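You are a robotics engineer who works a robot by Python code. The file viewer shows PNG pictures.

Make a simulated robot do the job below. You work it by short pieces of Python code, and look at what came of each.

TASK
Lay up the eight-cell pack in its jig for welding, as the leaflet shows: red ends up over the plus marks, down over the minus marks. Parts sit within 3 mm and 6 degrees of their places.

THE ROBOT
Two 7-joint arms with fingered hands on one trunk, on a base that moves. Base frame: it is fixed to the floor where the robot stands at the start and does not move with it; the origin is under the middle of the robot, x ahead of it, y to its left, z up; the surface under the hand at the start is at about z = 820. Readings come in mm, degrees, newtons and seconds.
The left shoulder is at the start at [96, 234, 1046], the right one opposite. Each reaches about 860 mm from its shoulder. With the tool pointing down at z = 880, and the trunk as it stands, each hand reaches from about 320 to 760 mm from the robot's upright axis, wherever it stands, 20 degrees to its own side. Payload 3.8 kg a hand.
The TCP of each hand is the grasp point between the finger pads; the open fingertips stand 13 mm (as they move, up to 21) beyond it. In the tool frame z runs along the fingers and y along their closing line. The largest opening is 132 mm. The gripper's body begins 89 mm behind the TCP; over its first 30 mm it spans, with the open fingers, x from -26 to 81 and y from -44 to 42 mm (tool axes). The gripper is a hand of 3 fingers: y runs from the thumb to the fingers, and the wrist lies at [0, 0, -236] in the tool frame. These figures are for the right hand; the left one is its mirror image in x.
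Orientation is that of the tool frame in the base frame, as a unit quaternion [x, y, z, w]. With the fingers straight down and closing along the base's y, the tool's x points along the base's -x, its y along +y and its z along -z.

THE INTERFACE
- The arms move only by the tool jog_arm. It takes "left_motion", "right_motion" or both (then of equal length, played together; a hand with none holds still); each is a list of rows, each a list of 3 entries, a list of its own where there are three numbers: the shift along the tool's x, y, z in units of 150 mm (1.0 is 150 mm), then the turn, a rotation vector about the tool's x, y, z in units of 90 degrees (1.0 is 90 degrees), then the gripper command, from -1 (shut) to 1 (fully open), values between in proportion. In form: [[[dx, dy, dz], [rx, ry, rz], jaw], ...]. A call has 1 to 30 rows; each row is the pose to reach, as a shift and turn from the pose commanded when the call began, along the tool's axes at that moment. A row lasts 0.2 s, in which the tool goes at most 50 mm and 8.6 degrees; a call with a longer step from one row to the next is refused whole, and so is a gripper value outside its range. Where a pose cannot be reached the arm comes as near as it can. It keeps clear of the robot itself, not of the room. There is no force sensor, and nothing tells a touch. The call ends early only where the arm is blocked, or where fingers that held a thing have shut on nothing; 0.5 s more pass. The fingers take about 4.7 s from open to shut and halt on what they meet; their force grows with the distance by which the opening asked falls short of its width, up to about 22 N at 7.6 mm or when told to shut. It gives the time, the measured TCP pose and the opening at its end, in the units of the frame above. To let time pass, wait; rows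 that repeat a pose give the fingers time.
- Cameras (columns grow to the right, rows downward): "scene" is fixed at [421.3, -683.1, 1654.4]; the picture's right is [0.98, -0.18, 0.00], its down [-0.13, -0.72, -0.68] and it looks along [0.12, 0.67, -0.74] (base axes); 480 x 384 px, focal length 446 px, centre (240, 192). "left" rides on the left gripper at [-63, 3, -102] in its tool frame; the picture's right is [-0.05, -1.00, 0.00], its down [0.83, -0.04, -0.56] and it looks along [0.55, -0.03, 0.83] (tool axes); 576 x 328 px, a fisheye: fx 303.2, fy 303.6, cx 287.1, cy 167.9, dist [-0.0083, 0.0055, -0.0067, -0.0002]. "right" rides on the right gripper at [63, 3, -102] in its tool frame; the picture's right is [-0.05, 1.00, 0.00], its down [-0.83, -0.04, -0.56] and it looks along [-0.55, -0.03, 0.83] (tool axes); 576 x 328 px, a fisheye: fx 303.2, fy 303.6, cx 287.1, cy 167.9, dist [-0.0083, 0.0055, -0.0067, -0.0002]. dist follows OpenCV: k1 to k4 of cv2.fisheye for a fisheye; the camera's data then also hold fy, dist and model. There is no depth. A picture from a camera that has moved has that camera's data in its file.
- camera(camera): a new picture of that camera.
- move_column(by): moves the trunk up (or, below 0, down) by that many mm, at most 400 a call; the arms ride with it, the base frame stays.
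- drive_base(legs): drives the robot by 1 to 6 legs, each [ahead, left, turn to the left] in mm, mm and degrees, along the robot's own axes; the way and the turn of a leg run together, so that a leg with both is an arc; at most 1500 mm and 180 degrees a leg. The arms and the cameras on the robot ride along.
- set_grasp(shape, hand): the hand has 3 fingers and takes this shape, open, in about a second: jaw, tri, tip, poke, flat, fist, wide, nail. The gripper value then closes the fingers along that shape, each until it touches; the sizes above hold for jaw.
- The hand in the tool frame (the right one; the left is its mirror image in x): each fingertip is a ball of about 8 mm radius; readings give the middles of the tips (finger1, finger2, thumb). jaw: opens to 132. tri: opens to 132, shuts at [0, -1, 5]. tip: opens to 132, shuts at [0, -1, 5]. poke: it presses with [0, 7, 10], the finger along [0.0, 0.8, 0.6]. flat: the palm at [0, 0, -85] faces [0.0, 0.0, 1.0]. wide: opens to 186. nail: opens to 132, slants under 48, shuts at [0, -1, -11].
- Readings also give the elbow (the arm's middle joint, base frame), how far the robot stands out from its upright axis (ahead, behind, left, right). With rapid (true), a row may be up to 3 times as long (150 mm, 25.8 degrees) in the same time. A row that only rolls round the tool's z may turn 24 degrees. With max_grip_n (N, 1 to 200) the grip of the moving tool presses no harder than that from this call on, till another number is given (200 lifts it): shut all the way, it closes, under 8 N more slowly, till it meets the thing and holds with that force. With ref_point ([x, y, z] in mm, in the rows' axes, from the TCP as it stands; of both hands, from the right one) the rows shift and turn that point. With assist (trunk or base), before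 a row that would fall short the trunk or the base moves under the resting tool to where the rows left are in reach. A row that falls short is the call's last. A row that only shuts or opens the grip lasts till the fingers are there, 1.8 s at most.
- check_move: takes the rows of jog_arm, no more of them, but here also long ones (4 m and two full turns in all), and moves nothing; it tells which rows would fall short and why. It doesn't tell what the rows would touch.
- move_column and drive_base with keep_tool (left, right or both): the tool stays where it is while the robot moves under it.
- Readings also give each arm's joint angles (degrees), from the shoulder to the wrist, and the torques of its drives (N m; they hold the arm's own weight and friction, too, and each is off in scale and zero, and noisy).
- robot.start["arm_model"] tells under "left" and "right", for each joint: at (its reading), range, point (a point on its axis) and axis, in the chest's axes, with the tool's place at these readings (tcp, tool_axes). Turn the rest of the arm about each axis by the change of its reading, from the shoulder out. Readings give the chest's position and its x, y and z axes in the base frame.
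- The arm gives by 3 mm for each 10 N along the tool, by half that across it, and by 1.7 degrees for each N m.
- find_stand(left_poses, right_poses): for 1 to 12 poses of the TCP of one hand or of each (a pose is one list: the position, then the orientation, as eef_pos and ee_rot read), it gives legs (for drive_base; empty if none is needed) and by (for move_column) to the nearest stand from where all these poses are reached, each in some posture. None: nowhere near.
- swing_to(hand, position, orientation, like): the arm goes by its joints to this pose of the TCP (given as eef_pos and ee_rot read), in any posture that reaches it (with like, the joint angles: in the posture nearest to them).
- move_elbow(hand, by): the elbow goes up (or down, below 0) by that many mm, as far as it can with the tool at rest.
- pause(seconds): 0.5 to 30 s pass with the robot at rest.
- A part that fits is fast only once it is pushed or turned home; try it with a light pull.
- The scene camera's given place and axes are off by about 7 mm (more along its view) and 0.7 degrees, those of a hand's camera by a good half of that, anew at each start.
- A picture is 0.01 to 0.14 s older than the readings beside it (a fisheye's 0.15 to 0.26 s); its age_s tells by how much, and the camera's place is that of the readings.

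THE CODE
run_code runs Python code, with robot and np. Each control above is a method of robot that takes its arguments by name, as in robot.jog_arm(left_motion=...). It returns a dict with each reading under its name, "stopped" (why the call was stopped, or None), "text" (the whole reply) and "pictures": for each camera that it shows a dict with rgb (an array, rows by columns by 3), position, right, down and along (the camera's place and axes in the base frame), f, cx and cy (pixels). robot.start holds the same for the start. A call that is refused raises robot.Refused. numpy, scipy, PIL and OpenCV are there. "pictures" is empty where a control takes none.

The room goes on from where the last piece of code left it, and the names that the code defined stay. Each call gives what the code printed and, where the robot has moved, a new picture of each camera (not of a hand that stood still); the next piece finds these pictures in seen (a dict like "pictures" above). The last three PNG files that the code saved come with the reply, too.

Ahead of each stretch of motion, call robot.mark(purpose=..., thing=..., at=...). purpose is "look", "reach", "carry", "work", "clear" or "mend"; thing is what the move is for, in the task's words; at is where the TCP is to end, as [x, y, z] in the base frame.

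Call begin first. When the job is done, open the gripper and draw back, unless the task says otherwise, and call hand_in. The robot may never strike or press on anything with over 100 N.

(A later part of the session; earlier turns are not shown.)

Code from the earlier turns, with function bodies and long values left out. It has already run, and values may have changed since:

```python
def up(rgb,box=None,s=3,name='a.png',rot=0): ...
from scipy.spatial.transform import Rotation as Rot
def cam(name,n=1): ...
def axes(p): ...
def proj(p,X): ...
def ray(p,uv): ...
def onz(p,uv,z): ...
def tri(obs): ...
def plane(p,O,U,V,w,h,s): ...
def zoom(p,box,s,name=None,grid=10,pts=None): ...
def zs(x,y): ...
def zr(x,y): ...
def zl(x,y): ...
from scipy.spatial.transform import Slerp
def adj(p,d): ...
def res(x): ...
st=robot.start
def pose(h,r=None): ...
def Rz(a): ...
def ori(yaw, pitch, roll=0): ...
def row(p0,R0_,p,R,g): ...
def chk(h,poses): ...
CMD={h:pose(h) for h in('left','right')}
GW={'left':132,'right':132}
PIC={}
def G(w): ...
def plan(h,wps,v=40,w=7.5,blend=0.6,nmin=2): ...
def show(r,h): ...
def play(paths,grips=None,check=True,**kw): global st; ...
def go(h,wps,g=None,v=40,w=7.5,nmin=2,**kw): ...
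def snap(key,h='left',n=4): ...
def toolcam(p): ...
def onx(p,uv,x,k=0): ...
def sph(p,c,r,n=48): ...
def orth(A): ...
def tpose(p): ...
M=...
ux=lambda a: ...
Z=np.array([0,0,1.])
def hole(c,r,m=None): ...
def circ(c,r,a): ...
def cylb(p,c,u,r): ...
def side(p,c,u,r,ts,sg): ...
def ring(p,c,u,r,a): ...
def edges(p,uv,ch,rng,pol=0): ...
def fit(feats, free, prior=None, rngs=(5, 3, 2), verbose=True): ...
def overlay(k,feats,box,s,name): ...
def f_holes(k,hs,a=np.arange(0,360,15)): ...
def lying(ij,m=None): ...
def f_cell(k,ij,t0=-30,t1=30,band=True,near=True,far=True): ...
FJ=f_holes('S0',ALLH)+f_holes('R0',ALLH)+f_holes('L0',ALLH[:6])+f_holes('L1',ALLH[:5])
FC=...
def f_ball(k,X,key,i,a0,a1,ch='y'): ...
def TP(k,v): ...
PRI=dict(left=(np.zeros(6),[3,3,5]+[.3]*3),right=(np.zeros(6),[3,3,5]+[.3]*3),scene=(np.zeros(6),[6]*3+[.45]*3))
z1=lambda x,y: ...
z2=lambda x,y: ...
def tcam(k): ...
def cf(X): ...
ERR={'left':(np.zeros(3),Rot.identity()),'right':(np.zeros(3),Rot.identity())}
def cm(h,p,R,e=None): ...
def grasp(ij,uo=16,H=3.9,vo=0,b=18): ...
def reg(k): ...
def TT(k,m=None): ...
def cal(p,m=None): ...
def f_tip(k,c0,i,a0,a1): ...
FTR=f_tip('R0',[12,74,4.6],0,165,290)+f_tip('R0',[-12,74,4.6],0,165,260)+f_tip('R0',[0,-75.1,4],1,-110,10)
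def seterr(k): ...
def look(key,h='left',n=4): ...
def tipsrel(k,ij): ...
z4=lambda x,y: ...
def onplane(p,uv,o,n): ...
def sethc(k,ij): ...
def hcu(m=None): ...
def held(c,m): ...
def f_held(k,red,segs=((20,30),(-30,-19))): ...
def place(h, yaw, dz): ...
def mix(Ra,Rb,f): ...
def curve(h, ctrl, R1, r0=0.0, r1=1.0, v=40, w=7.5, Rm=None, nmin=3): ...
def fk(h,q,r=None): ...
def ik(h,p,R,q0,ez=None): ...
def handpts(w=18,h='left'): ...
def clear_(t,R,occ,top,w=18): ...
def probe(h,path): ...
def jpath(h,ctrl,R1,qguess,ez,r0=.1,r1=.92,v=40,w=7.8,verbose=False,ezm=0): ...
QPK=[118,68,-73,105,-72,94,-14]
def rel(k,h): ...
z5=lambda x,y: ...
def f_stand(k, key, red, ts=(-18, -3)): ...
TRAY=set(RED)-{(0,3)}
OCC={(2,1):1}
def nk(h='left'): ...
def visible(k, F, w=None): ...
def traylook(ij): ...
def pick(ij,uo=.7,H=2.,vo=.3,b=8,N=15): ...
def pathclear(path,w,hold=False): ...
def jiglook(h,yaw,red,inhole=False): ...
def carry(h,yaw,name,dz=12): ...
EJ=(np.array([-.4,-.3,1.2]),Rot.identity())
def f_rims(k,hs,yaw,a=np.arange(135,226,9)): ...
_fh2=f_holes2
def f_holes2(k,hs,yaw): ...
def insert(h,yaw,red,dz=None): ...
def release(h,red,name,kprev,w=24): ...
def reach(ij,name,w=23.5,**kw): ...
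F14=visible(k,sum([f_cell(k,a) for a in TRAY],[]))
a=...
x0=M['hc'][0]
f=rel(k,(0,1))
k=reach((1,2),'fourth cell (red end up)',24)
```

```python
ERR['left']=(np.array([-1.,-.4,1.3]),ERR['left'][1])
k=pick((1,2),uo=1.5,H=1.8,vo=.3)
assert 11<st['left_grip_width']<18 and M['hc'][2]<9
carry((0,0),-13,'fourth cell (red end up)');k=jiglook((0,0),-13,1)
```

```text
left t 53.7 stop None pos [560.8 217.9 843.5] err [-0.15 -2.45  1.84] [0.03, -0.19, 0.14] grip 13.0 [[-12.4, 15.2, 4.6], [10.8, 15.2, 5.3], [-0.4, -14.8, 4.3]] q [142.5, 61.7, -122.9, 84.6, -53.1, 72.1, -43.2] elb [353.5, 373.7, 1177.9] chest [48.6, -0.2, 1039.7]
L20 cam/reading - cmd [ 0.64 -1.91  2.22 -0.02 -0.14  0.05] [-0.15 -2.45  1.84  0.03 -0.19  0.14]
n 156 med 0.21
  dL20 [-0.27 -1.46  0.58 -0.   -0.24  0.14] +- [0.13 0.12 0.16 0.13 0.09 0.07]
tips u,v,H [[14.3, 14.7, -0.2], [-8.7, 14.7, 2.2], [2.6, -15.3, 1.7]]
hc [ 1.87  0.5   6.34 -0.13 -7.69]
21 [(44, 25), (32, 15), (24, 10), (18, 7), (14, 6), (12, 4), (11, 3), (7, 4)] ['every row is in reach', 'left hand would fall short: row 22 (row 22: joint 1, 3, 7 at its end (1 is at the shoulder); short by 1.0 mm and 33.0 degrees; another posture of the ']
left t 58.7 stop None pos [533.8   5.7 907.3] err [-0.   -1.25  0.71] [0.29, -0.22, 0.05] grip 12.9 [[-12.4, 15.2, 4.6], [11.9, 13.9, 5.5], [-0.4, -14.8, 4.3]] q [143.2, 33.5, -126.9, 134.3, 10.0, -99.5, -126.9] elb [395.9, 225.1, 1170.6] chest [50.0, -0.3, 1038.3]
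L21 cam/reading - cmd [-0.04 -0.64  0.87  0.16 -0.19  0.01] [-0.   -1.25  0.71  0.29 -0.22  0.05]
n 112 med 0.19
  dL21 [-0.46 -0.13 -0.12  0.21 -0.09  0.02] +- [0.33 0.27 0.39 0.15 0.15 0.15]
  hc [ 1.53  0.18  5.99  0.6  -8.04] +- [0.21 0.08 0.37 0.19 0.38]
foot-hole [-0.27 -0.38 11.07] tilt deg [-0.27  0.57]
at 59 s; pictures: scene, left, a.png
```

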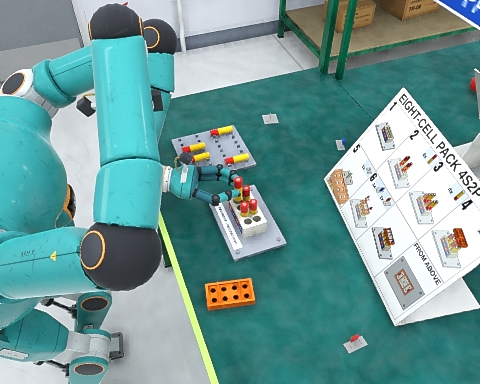

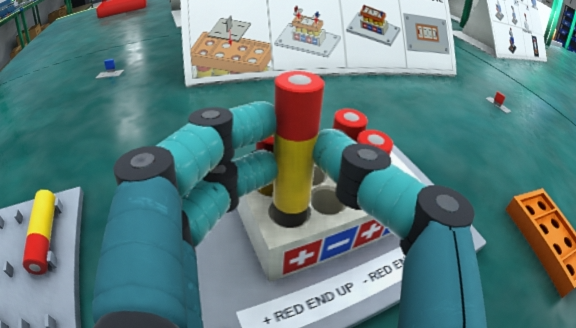

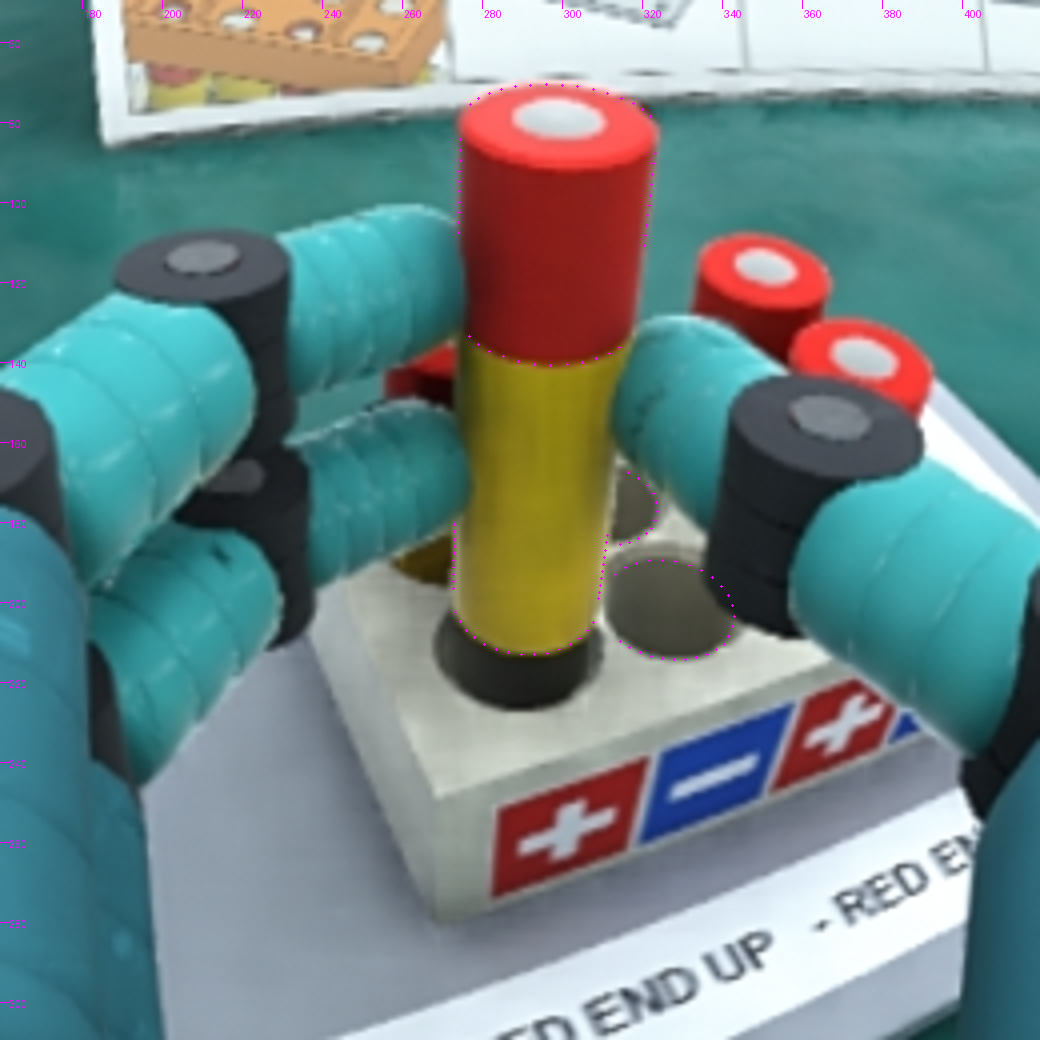

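```python
x0=M['hc'][0];k=insert((0,0),-13,1);f=rel(k,(0,0))
assert f[2]<-7 and abs(M['hc'][0]-x0)<2
k=release((0,0),1,'fourth cell (red end up)',k)
kr=nk('right');look(kr,'right');look('S2','scene')
Fs=f_stand('L21','s21',-1,(-8,-2))+f_stand('L21','s20',-1)[2:]+f_stand(k,'s00',1)+f_stand(k,'s21',-1,(-12,-2))+f_stand('L18','s01',1)+f_stand('L18','s21',-1)+f_stand('L18','s20',-1)+f_stand('L13','s20',1)+f_stand('L7','s21',1)
for s_ in('s00','s01','s20','s21'):
    PRI[s_]=(hole(int(s_[1]),int(s_[2]))+Z*36,[.4,.4,5]);M[s_]=PRI[s_][0].copy();Fs+=f_stand('S2',s_,-1)[2:]+f_stand(kr,s_,-1)[2:]
M['d'+kr]=M['dR0'].copy()
fit(Fs,['s00','s01','s20','s21'],PRI,(3,2))
```

```text
dz -11.0307944553618
left t 60.2 stop None pos [532.9   6.7 886.3] err [-1.34 -0.29  1.77] [0.17, 0.03, -0.21] grip 13.0 [[-12.4, 15.2, 4.6], [11.9, 13.9, 5.5], [-0.4, -14.8, 4.3]] q [140.7, 31.9, -128.2, 132.8, 8.4, -100.1, -126.2] elb [400.2, 220.1, 1151.1] chest [49.8, -0.2, 1038.3]
L22 cam/reading - cmd [-0.01 -0.65  0.97  0.17  0.07 -0.05] [-1.34 -0.29  1.77  0.17  0.03 -0.21]
n 67 med 0.21
  dL22 [-0.63  0.35  0.12  0.22  0.06 -0.09] +- [0.34 0.35 0.36 0.14 0.15 0.14]
  hc [ 1.46  0.53  5.97  0.04 -7.92] +- [0.22 0.43 0.6  1.02 0.89]
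foot-hole [ -0.19   1.12 -10.72] tilt deg [ 0.14 -0.57]
foot-hole [ -0.19   1.12 -10.72] tilt deg [ 0.14 -0.57]
left t 61.4 stop None pos [535.2   7.4 885.4] err [0.96 0.41 0.87] [0.18, 0.03, -0.05] grip 22.3 [[-12.2, 19.1, 5.0], [12.2, 20.1, 4.6], [-0.5, -20.1, 4.7]] q [140.7, 31.9, -128.2, 132.7, 8.4, -100.1, -126.2] elb [400.2, 220.1, 1151.1] chest [49.9, -0.2, 1038.3]
L23 cam/reading - cmd [-0.34  0.47 -0.01  0.16  0.19  0.03] [ 0.96  0.41  0.87  0.18  0.03 -0.05]
n 37 med 0.88
  s00 [539.09   5.12 896.93] +- [0.29 0.19 0.26]
top-hole [-0.3  -0.66 35.71]
pixel above seat [ 77.5  141.25 139.25]
R24 cam/reading - cmd [-1.43  0.6   1.21  0.06 -0.09 -0.  ] [0. 0. 0. 0. 0. 0.]
n 340 med 0.39
  s00 [538.92   5.02 897.07] +- [0.35 0.19 0.27]
  s01 [560.99  10.01 898.48] +- [0.3  0.15 0.27]
  s20 [547.79 -38.66 898.09] +- [0.23 0.18 0.23]
  s21 [569.6  -33.8  898.41] +- [0.27 0.15 0.2 ]
at 61 s; pictures: scene, left, a.png, b.png
```

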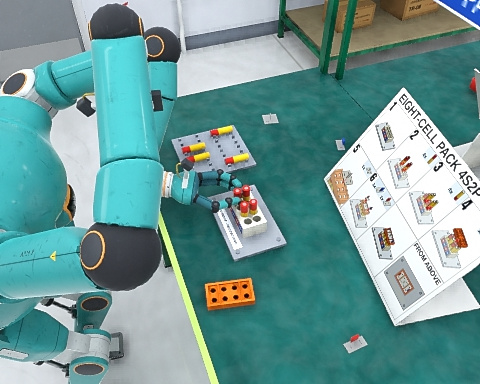

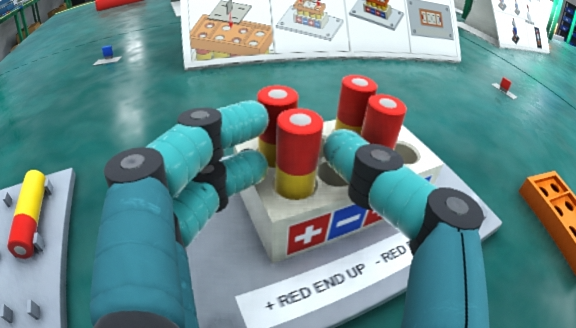

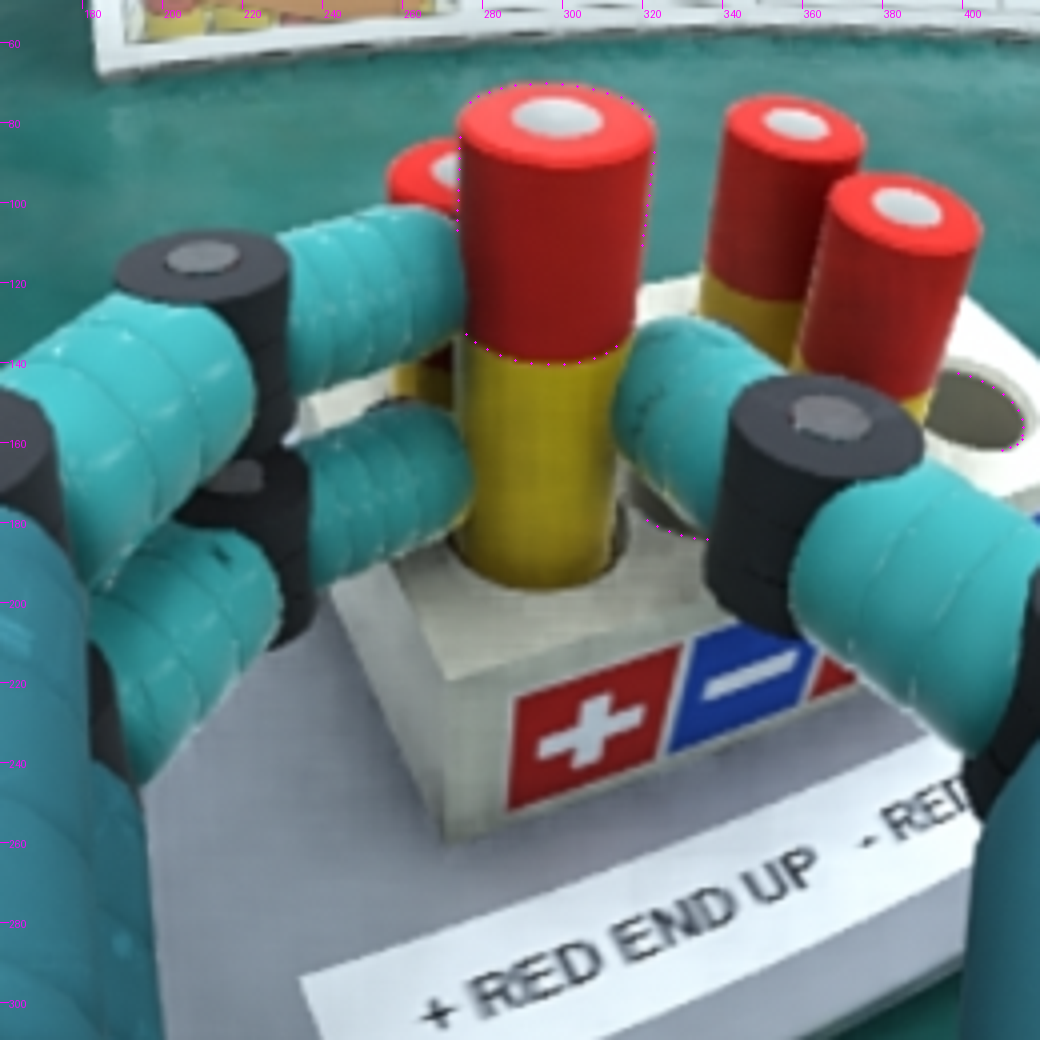

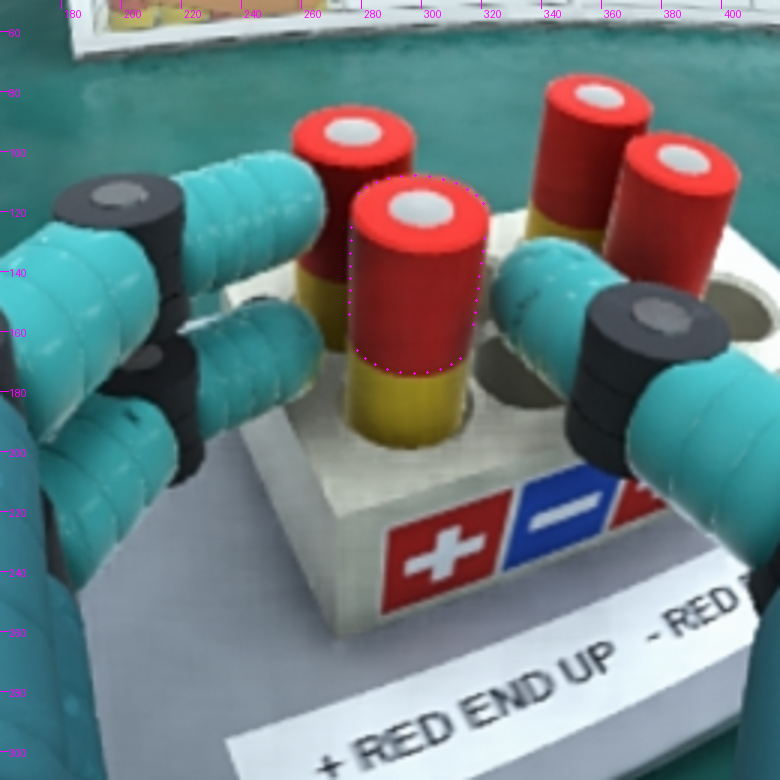

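```python
def tcam(k):
    p=cal(PIC[k]);t,R=p['T'];q=dict(p);q['position']=R.inv().apply(p['position']-t)
    for a in('right','down','along'):q[a]=R.inv().apply(p[a])
    return q
q=tcam('L21')
for n,uv,x in[('f dist',(160+206/4-.5,50+257/4-.5),-21),('f mid',(142,159),-22),('t dist',(160+830/4-.5,50+416/4-.5),-9),('t mid',(449,203),-10)]:print(n,onx(q,np.array(uv),x))
print(handpts(13)[[0,13,27,84,97,111]])
yaws=list(range(-35,-111,-3));print('       ',yaws)
M['hc']=np.array([2,0,6,0,-8.])
for h in[(3,1),(1,1),(3,0),(1,0)]:
  for w in(13,21):
    print(h,w,[round(float(clear_(*place(h,y,-11),list(OCC),898,w)),1) for y in yaws])
```

```text
f dist [-21.    30.63 -11.26]
f mid [-22.    42.7  -42.86]
t dist [ -9.   -25.31 -12.74]
t mid [-10.   -46.37 -41.27]
[[-12.    14.95   5.     8.  ]
 [-12.    31.2  -11.5    9.  ]
 [-12.    43.01 -44.    10.5 ]
 [  0.   -15.75   4.3    8.4 ]
 [  0.   -27.2  -13.6    9.5 ]
 [  0.   -47.71 -43.    11.  ]]
        [-35, -38, -41, -44, -47, -50, -53, -56, -59, -62, -65, -68, -71, -74, -77, -80, -83, -86, -89, -92, -95, -98, -101, -104, -107, -110]
(3, 1) 13 [-15.2, -18.5, -18.0, -15.8, -13.7, -11.2, -8.4, -5.8, -2.8, -3.4, -5.1, -6.7, -8.4, -10.0, -11.7, -13.3, -14.9, -16.4, -18.0, -17.2, -16.1, -17.2, -17.7, -17.6, -16.1, -13.3]
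(3, 1) 21 [-17.1, -18.3, -16.4, -14.1, -11.9, -9.5, -6.9, -4.3, -1.5, -0.7, -2.4, -4.0, -5.7, -7.3, -8.9, -10.5, -12.1, -13.6, -15.1, -16.5, -17.9, -16.9, -17.2, -17.7, -18.1, -15.3]
(1, 1) 13 [-8.1, -7.0, -5.8, -4.6, -3.5, -2.3, -1.2, -0.1, -1.8, -3.4, -5.1, -6.7, -8.4, -10.0, -11.7, -13.3, -14.9, -16.4, -18.0, -17.2, -15.7, -14.3, -12.8, -11.4, -10.1, -8.8]
(1, 1) 21 [-6.3, -5.4, -4.6, -3.9, -3.3, -2.5, -1.7, -0.9, 0.0, -0.7, -2.4, -4.0, -5.7, -7.3, -8.9, -10.5, -12.1, -13.6, -15.1, -16.5, -17.9, -16.9, -15.6, -14.2, -12.9, -11.7]
(3, 0) 13 [-15.2, -18.5, -18.0, -15.8, -13.7, -11.2, -12.9, -14.9, -17.5, -19.2, -16.5, -14.9, -13.3, -11.7, -10.0, -8.4, -6.7, -5.1, -3.4, -1.8, -0.1, -0.4, -3.1, -5.7, -8.3, -10.6]
(3, 0) 21 [-17.1, -18.3, -16.4, -14.1, -12.2, -13.5, -15.1, -16.8, -18.4, -17.4, -15.0, -12.4, -10.8, -9.2, -7.5, -5.9, -4.2, -2.6, -0.9, 0.8, 2.4, 0.7, -1.8, -4.5, -6.9, -9.0]
(1, 0) 13 [-8.1, -8.1, -9.1, -9.2, -9.7, -11.2, -12.7, -14.2, -15.8, -17.2, -16.3, -14.9, -13.3, -11.7, -10.0, -8.4, -6.7, -5.1, -3.4, -1.8, -0.1, -0.3, -1.4, -2.6, -3.8, -4.9]
(1, 0) 21 [-9.2, -9.4, -9.5, -10.7, -12.2, -13.5, -15.1, -16.6, -16.8, -15.6, -14.0, -12.4, -10.8, -9.2, -7.5, -5.9, -4.2, -2.6, -0.9, 0.7, -0.1, -0.9, -1.6, -2.3, -3.1, -4.0]
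at 61 s; pictures: none, as the robot has not moved
```

```python
def pad(path,n,h,lead=0):
    path=[CMD[h]]*lead+list(path);return path+[path[-1]]*(n-len(path))
def resample(h,path,n):
    P_=np.array([CMD[h][0]]+[p for p,_ in path]);R_=Rot.concatenate([CMD[h][1]]+[R for _,R in path]);t=np.linspace(0,1,len(P_));s=np.linspace(0,1,n+1)[1:]
    return list(zip(np.stack([np.interp(s,t,P_[:,i]) for i in range(3)],1),Slerp(t,R_)(s)))
g,R=grasp((1,3),uo=-1.5,H=2,b=8);robot.mark(purpose='reach',thing='fifth cell (red end down)',at=list(g))
p0=CMD['left'][0];g=g+Z*22
pl=jpath('left',[p0+Z*120,g+Z*110,g],R,QPK,1150,r0=.125,r1=.95);print(len(pl),pathclear(pl,23)[:8],probe('left',pl))
RR=ori(11.1,0);gw=hole(1,1)-RR.apply([0,2.5,0]);gw[2]=1015
pr=pad(resample('right',curve('right',[gw+[-20,-50,90],gw],RR,v=18),len(pl)-3),len(pl),'right',3)
def body(h,t,R,w):
    H=handpts(w);s=1 if h=='right' else -1
    H=np.r_[H,[[s*65,3,-108,24],[0,20,-115,34],[0,-20,-115,34],[0,0,-160,36],[0,0,-200,36],[0,0,-236,37]]];return t+R.apply(H[:,:3]),H[:,3]
def hh(pl,pr,wl,wr):
    o=[]
    for a,b in zip(pl,pr):
        (X,r),(Y,q)=body('left',*a,wl),body('right',*b,wr);o.append(round(float((np.linalg.norm(X[:,None]-Y[None],axis=2)-r[:,None]-q[None]).min()),1))
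    return o
c_=hh(pl,pr,24,100);print(c_);assert min(c_)>25
play({'left':pl,'right':pr},{'left':24,'right':25})
k=traylook((1,3));kr=nk('right');look(kr,'right')
FR=f_holes2(kr,[(1,0),(1,1),(3,0)],11)+sum([f_stand(kr,s_,-1)[2:] for s_ in('s00','s01','s20','s21')],[])
overlay(kr,FR,(140,40,440,240),5,'b.png')
```

```text
22 [(3, 99), (16, 99), (18, 99), (21, 99), (26, 99), (32, 99), (39, 99), (49, 99)] ['every row is in reach', 'every row is in reach']
[143.3, 131.0, 137.2, 140.4, 132.5, 127.9, 128.0, 125.3, 125.4, 132.3, 140.6, 145.9, 147.8, 146.7, 143.5, 138.7, 132.7, 124.1, 106.3, 88.0, 75.7, 77.2]
left t 66.3 stop None pos [565.4 177.4 866.4] err [-0.24 -0.64  1.24] [-0.16, 0.05, 0.15] grip 22.8 [[-12.2, 19.1, 5.0], [12.0, 20.1, 6.1], [-0.5, -20.1, 4.7]] q [146.4, 55.8, -124.9, 81.8, -47.6, 73.1, -42.5] elb [362.7, 344.3, 1199.7] chest [48.7, 0.7, 1039.4]
right t 66.3 stop None pos [ 566.1  -13.3 1017.2] err [-0.15  1.07  2.2 ] [0.09, 0.24, 0.04] grip 25.5 [[11.5, 20.2, 5.5], [-12.3, 20.2, 4.7], [0.1, -22.3, 4.6]] q [141.0, 38.5, -80.7, 64.0, 111.0, -101.7, -43.0] elb [391.1, -248.9, 1183.4] chest [48.7, 0.7, 1039.4]
L25 cam/reading - cmd [-1.18  0.79  0.81 -0.06  0.15  0.  ] [-0.24 -0.64  1.24 -0.16  0.05  0.15]
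n 126 med 0.27
  dL25 [-1.04  0.87 -1.16 -0.23  0.01  0.18] +- [0.2  0.13 0.25 0.11 0.11 0.08]
n 47 med 0.2
  c13 [566.54 177.64  10.82] +- [0.18 0.11 0.28]
tips u,v,H [[9.7, 20.7, 21.1], [-14.5, 21.7, 23.4], [-1.8, -18.5, 23.1]]
R26 cam/reading - cmd [-0.87 -0.77  2.09  0.06  0.2   0.15] [-0.15  1.07  2.2   0.09  0.24  0.04]
at 66 s; pictures: scene, right, left, a.png, b.png
```

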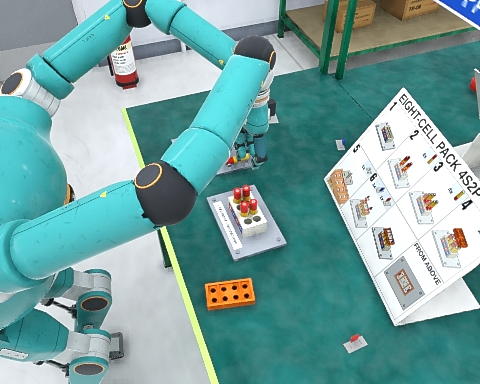

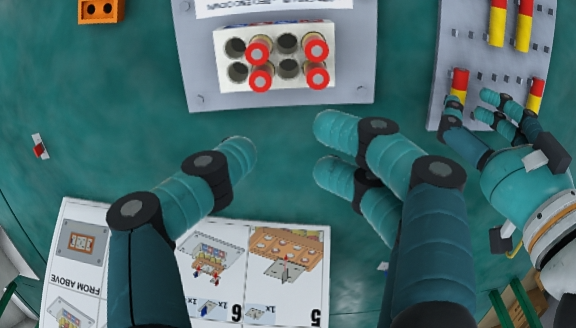

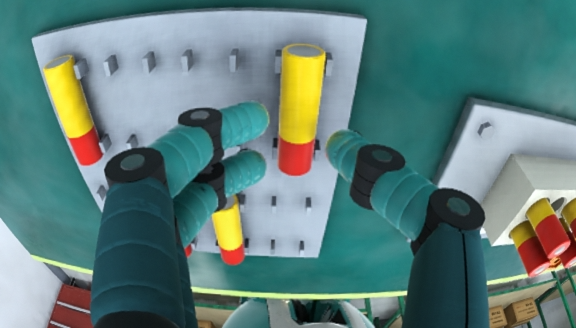

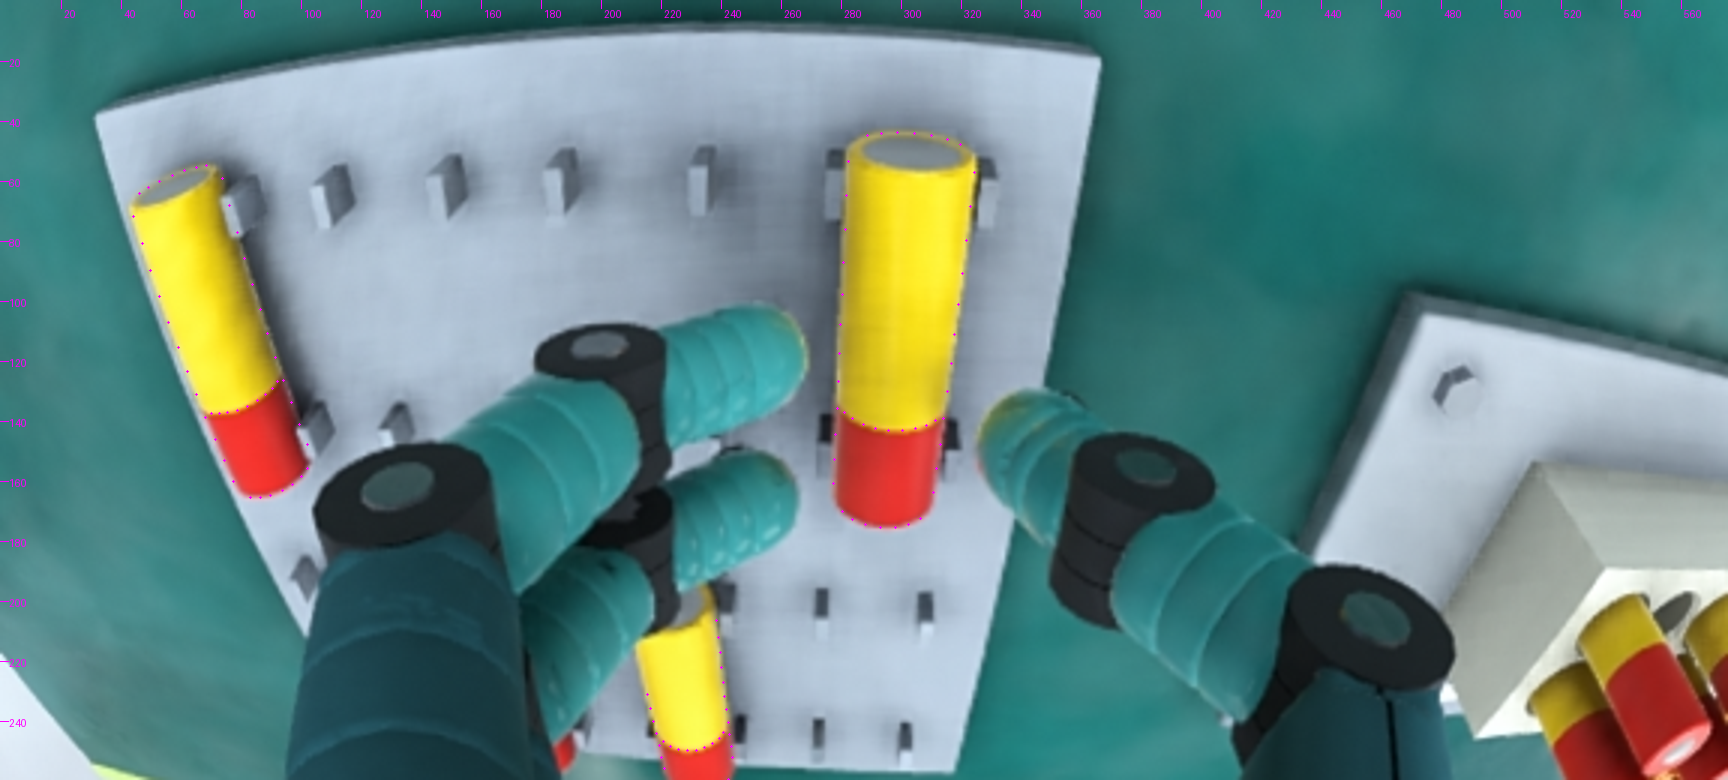

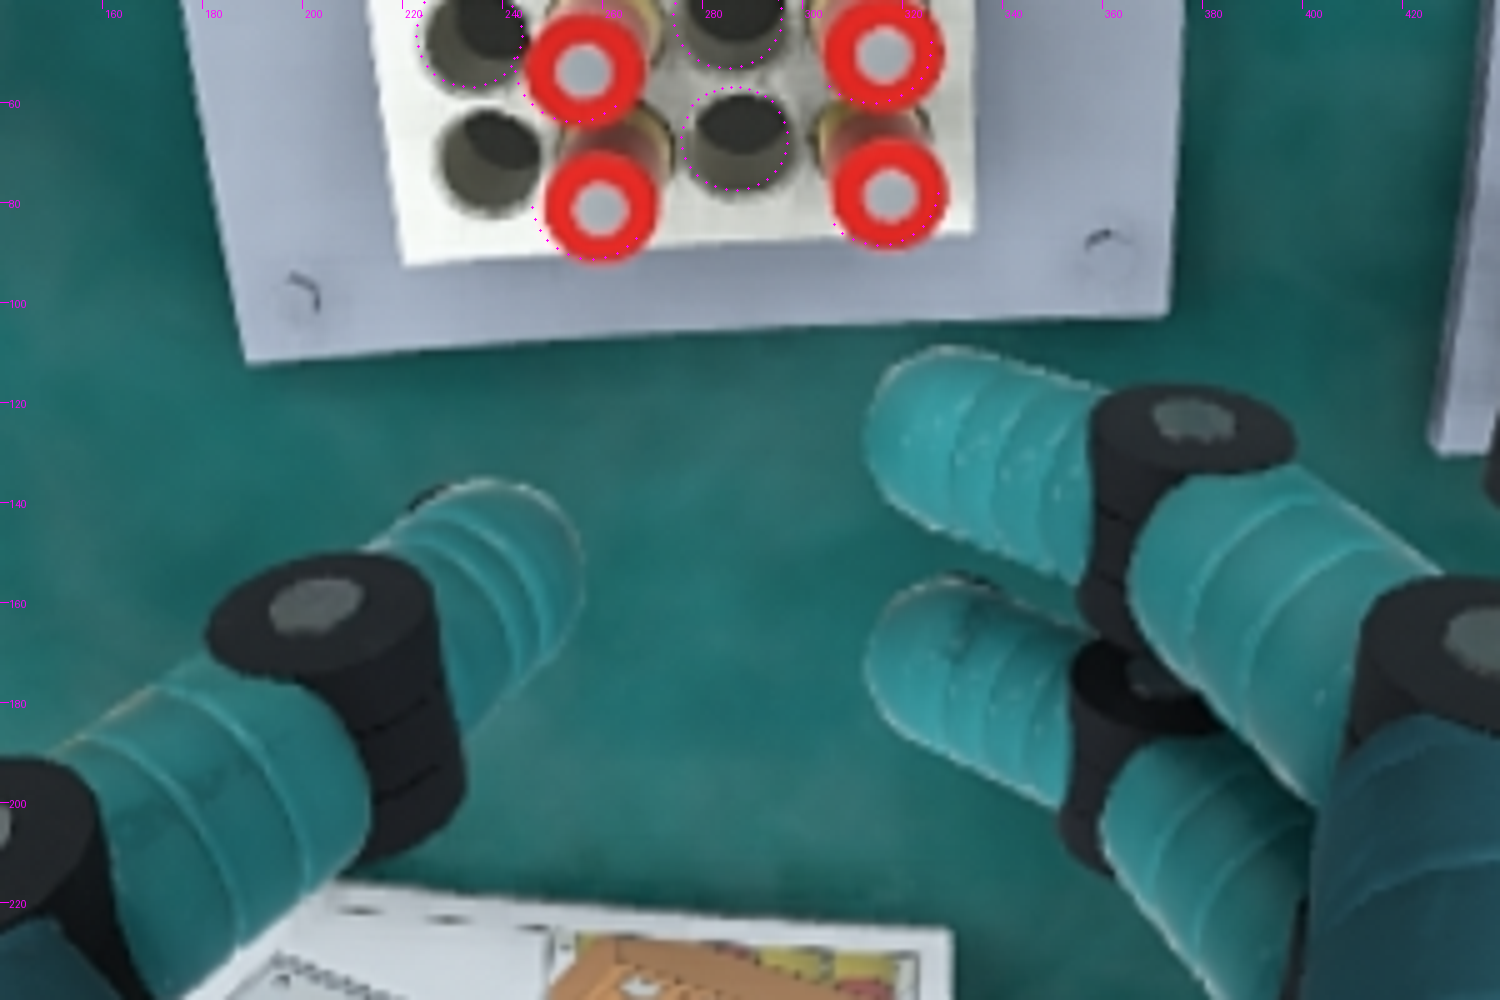

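```python
def f_top(k,key,ch='rg',a=np.arange(0,360,15)):return [(k,lambda c,m:circ(m[key]-Z*.3,m['cd'][0],a),ch)]
SK=['s00','s01','s20','s21']
FR=_fh2(kr,[(1,0),(1,1),(3,0),(3,1)],11,np.arange(0,360,15))+sum([f_top(kr,s_) for s_ in SK],[])
FTR2=f_tip(kr,[12,20.6,5],0,130,255)+f_tip(kr,[-12,20.6,5],0,130,240)+f_tip(kr,[0,-21.6,4.3],1,-85,30)
FRC=f_cell(kr,(0,1),0,30,False,False)+f_cell(kr,(0,2),0,30,False,False)
fit(FR,['d'+kr],PRI,(4,2))
fit(FR+FTR2+FRC+FTR+[f for f in FJ+FC if f[0]=='R0'],['d'+kr,'right','dR0'],PRI,(3,2));seterr(kr)
ERR['left']=(np.array([-.7,.4,.2]),ERR['left'][1])
k=pick((1,3),uo=-1.3,H=1.8,vo=0)
assert 11<st['left_grip_width']<18 and M['hc'][2]<9
def hoplan(h,yaw=-35,dz=30,gap=12):
    p0=CMD['left'][0];g,R=cm('left',*place(h,yaw,dz),e=EJ)
    pl=jpath('left',[p0+Z*110,g+Z*35,g],R,[145,50,-127,126,-35,-65,-110],1170)
    gr=hole(*h)+Z*(dz+63.7+13+gap)-RR.apply([0,2.5,0]);gr,Rr=cm('right',gr,RR)
    pr=plan('right',[(gr,Rr)],v=10);n=len(pl)+2;pr=pad(pr,n,'right',n-len(pr));pl=pad(pl,n,'left')
    o,u=hcu();ct=[round(float((np.linalg.norm(body('right',*b,25)[0]-(a[0]+a[1].apply(o+u*27)),axis=1)).min()-19),1) for a,b in zip(pl,pr)]
    pc=pathclear(pl,14,True);print(n,pc[-12:],hh(pl,pr,14,25),ct,sep='\n')
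    assert min(ct)>3 and min(hh(pl,pr,14,25))>8 and min(min(a) for a in pc)>=2
    return pl,pr
EJ=(np.array([-.5,-.1,.4]),Rot.identity())
pl,pr=hoplan((1,1))
a={h+'_motion':[row(*CMD[h],p,R,G(w)) for p,R in pa] for h,pa,w in(('left',pl+[pl[-1]],0),('right',pr+[(pr[-1][0]-Z*27,pr[-1][1])],25))}
print(robot.check_move(**a)['text'],probe('left',pl))
```

```text
n 186 med 0.23
  dR26 [-0.75 -1.06  1.27 -0.11  0.2   0.08] +- [0.29 0.28 0.42 0.11 0.12 0.13]
n 610 med 0.2
  dR26 [-0.64 -0.57  1.04 -0.04  0.13 -0.06] +- [0.35 0.32 0.4  0.11 0.13 0.11]
  right [ 4.42  2.74 -6.15  0.06  0.25  0.12] +- [0.43 0.38 0.41 0.12 0.13 0.1 ]
  dR0 [-0.51  0.5   0.23  0.02  0.01  0.09] +- [0.46 0.41 0.46 0.11 0.12 0.1 ]
left t 68.5 stop None pos [565.5 176.1 844.3] err [-1.07 -1.42  1.54] [0.09, -0.13, 0.27] grip 12.6 [[-12.1, 14.9, 4.2], [12.1, 15.2, 6.1], [-0.6, -14.6, 4.3]] q [144.3, 54.8, -125.0, 82.0, -48.8, 70.7, -41.8] elb [370.0, 341.2, 1187.4] chest [48.5, 0.5, 1039.4]
L27 cam/reading - cmd [-1.01 -0.33  0.74  0.17 -0.03  0.2 ] [-1.07 -1.42  1.54  0.09 -0.13  0.27]
n 110 med 0.21
  dL27 [-1.01 -0.19 -0.06  0.03 -0.15  0.17] +- [0.17 0.13 0.21 0.1  0.11 0.08]
tips u,v,H [[10.4, 14.8, 0.7], [-13.8, 15.1, 2.1], [-1.0, -14.7, 2.1]]
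hc [-1.89  0.09  6.29  0.01 -7.81]
21
[(70, 64), (60, 47), (48, 29), (34, 14), (23, 12), (17, 9), (15, 5), (13, 1), (12, 1), (4, 4), (4, 4), (4, 4)]
[102.8, 99.4, 105.4, 110.2, 106.7, 100.3, 93.6, 86.6, 78.4, 68.1, 57.6, 48.7, 42.4, 38.7, 42.1, 42.2, 39.6, 38.7, 36.3, 27.1, 23.5]
[216.6, 199.2, 190.4, 180.0, 168.0, 155.0, 140.7, 125.5, 109.4, 92.7, 75.5, 58.4, 43.2, 32.3, 27.6, 28.4, 28.1, 23.8, 24.3, 16.7, 13.8]
Traceback (most recent call last):
  File "code38", line 22, in <module>
    pl,pr=hoplan((1,1))
          ~~~~~~^^^^^^^
  File "code38", line 19, in hoplan
    assert min(ct)>3 and min(hh(pl,pr,14,25))>8 and min(min(a) for a in pc)>=2
           ^^^^^^^^^^^^^^^^^^^^^^^^^^^^^^^^^^^^^^^^^^^^^^^^^^^^^^^^^^^^^^^^^^^
AssertionError
at 69 s; pictures: scene, left, a.png
```

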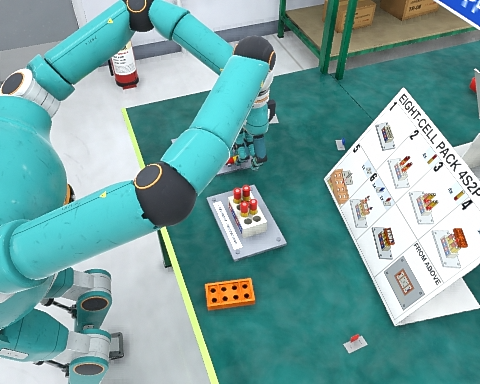

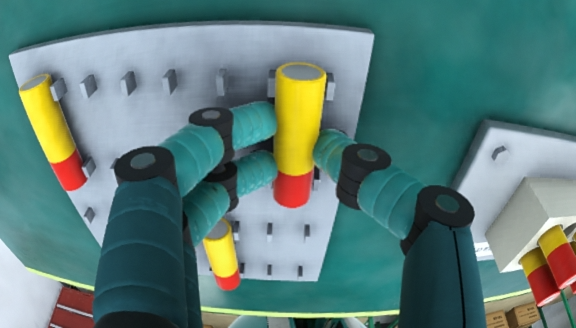

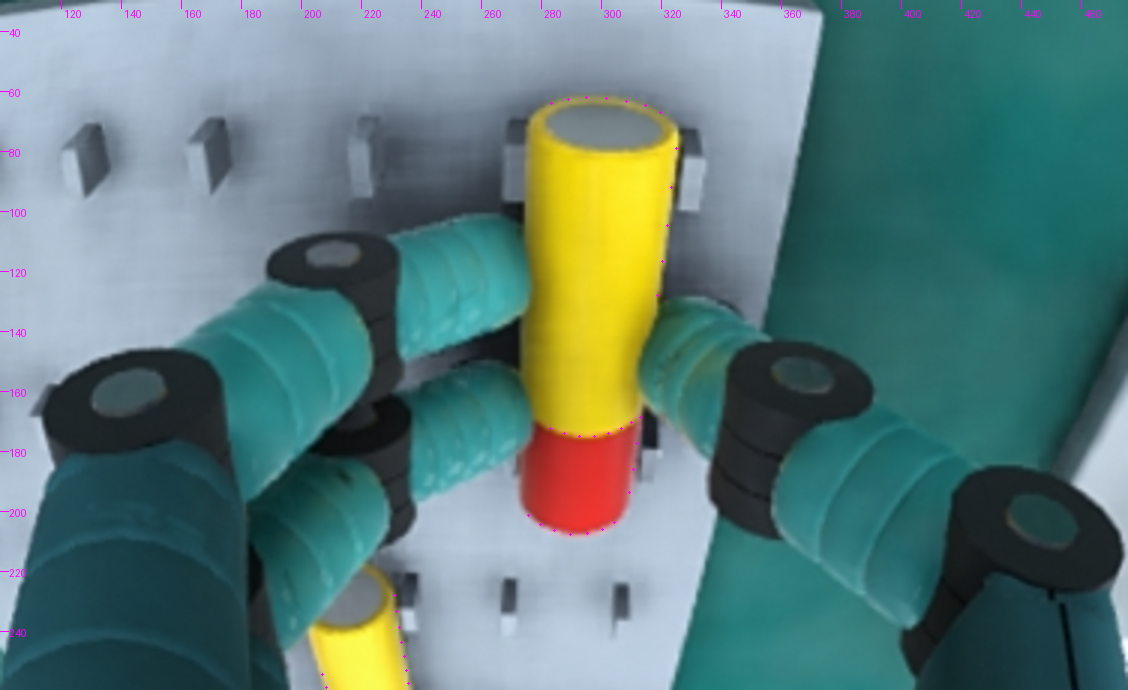

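```python
def hocheck(pl,pr):
    a={h+'_motion':[row(*CMD[h],p,R,G(w)) for p,R in pa] for h,pa,w in(('left',pl+[pl[-1]],0),('right',pr+[(pr[-1][0]-Z*27,pr[-1][1])],25))}
    t=robot.check_move(**a)['text'];print(t);return 'fall short' not in t
pl,pr=hoplan((1,1),dz=42)
assert hocheck(pl,pr)
robot.mark(purpose='carry',thing='fifth cell (red end down)',at=list(pl[-1][0]))
play({'left':pl,'right':pr})
kl=nk();look(kl);kr=nk('right');look(kr,'right')
Fl=f_held(kl,-1)+sum([f_stand(kl,s_,1) for s_ in SK],[])
overlay(kl,Fl,(100,0,480,328),4,'a.png');zoom(PIC[kr],(100,0,480,328),4,'b.png')
```

```text
21
[(74, 66), (65, 48), (53, 30), (40, 22), (32, 21), (28, 19), (26, 16), (25, 13), (23, 10), (16, 4), (16, 4), (16, 4)]
[102.8, 99.3, 105.2, 110.0, 106.1, 99.6, 92.9, 85.9, 77.7, 67.2, 56.3, 45.9, 38.1, 31.7, 32.8, 39.5, 37.9, 36.6, 35.0, 26.8, 23.5]
[216.6, 199.0, 190.0, 179.4, 167.2, 153.9, 139.3, 123.8, 107.3, 90.1, 72.5, 54.8, 38.1, 24.8, 17.5, 17.2, 21.3, 21.9, 23.1, 16.4, 13.8]
every row is in reach
left fingertips at the last pose, as now bent (base frame): [[574.0, 0.0, 946.0], [571.0, 1.0, 922.0], [555.0, -24.0, 934.0]]
right fingertips at the last pose, as now bent (base frame): [[551.0, 4.0, 959.0], [574.0, 8.0, 960.0], [570.0, -35.0, 960.0]]
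left t 73.1 stop None pos [559.9  -9.8 933.4] err [-1.   -1.63 -0.27] [0.04, -0.07, -0.31] grip 12.8 [[-12.1, 14.9, 4.2], [11.9, 14.2, 4.5], [-0.6, -14.6, 4.3]] q [148.7, 48.7, -136.2, 131.7, -17.6, -68.9, -126.0] elb [370.2, 305.3, 1201.4] chest [48.7, 0.6, 1039.0]
right t 73.1 stop None pos [565.7 -15.1 992.4] err [-1.19 -1.31  1.53] [0.06, 0.37, -0.03] grip 25.5 [[11.5, 20.2, 5.5], [-12.3, 20.2, 4.7], [0.1, -22.3, 4.6]] q [138.8, 39.3, -81.2, 67.3, 110.0, -99.1, -41.6] elb [396.8, -251.1, 1172.9] chest [48.7, 0.6, 1039.0]
L28 cam/reading - cmd [-0.53 -0.31 -0.76  0.04 -0.1  -0.14] [-1.   -1.63 -0.27  0.04 -0.07 -0.31]
R29 cam/reading - cmd [-1.34 -0.89 -0.45 -0.07  0.29  0.12] [-1.19 -1.31  1.53  0.06  0.37 -0.03]
at 73 s; pictures: scene, right, left, a.png, b.png
```

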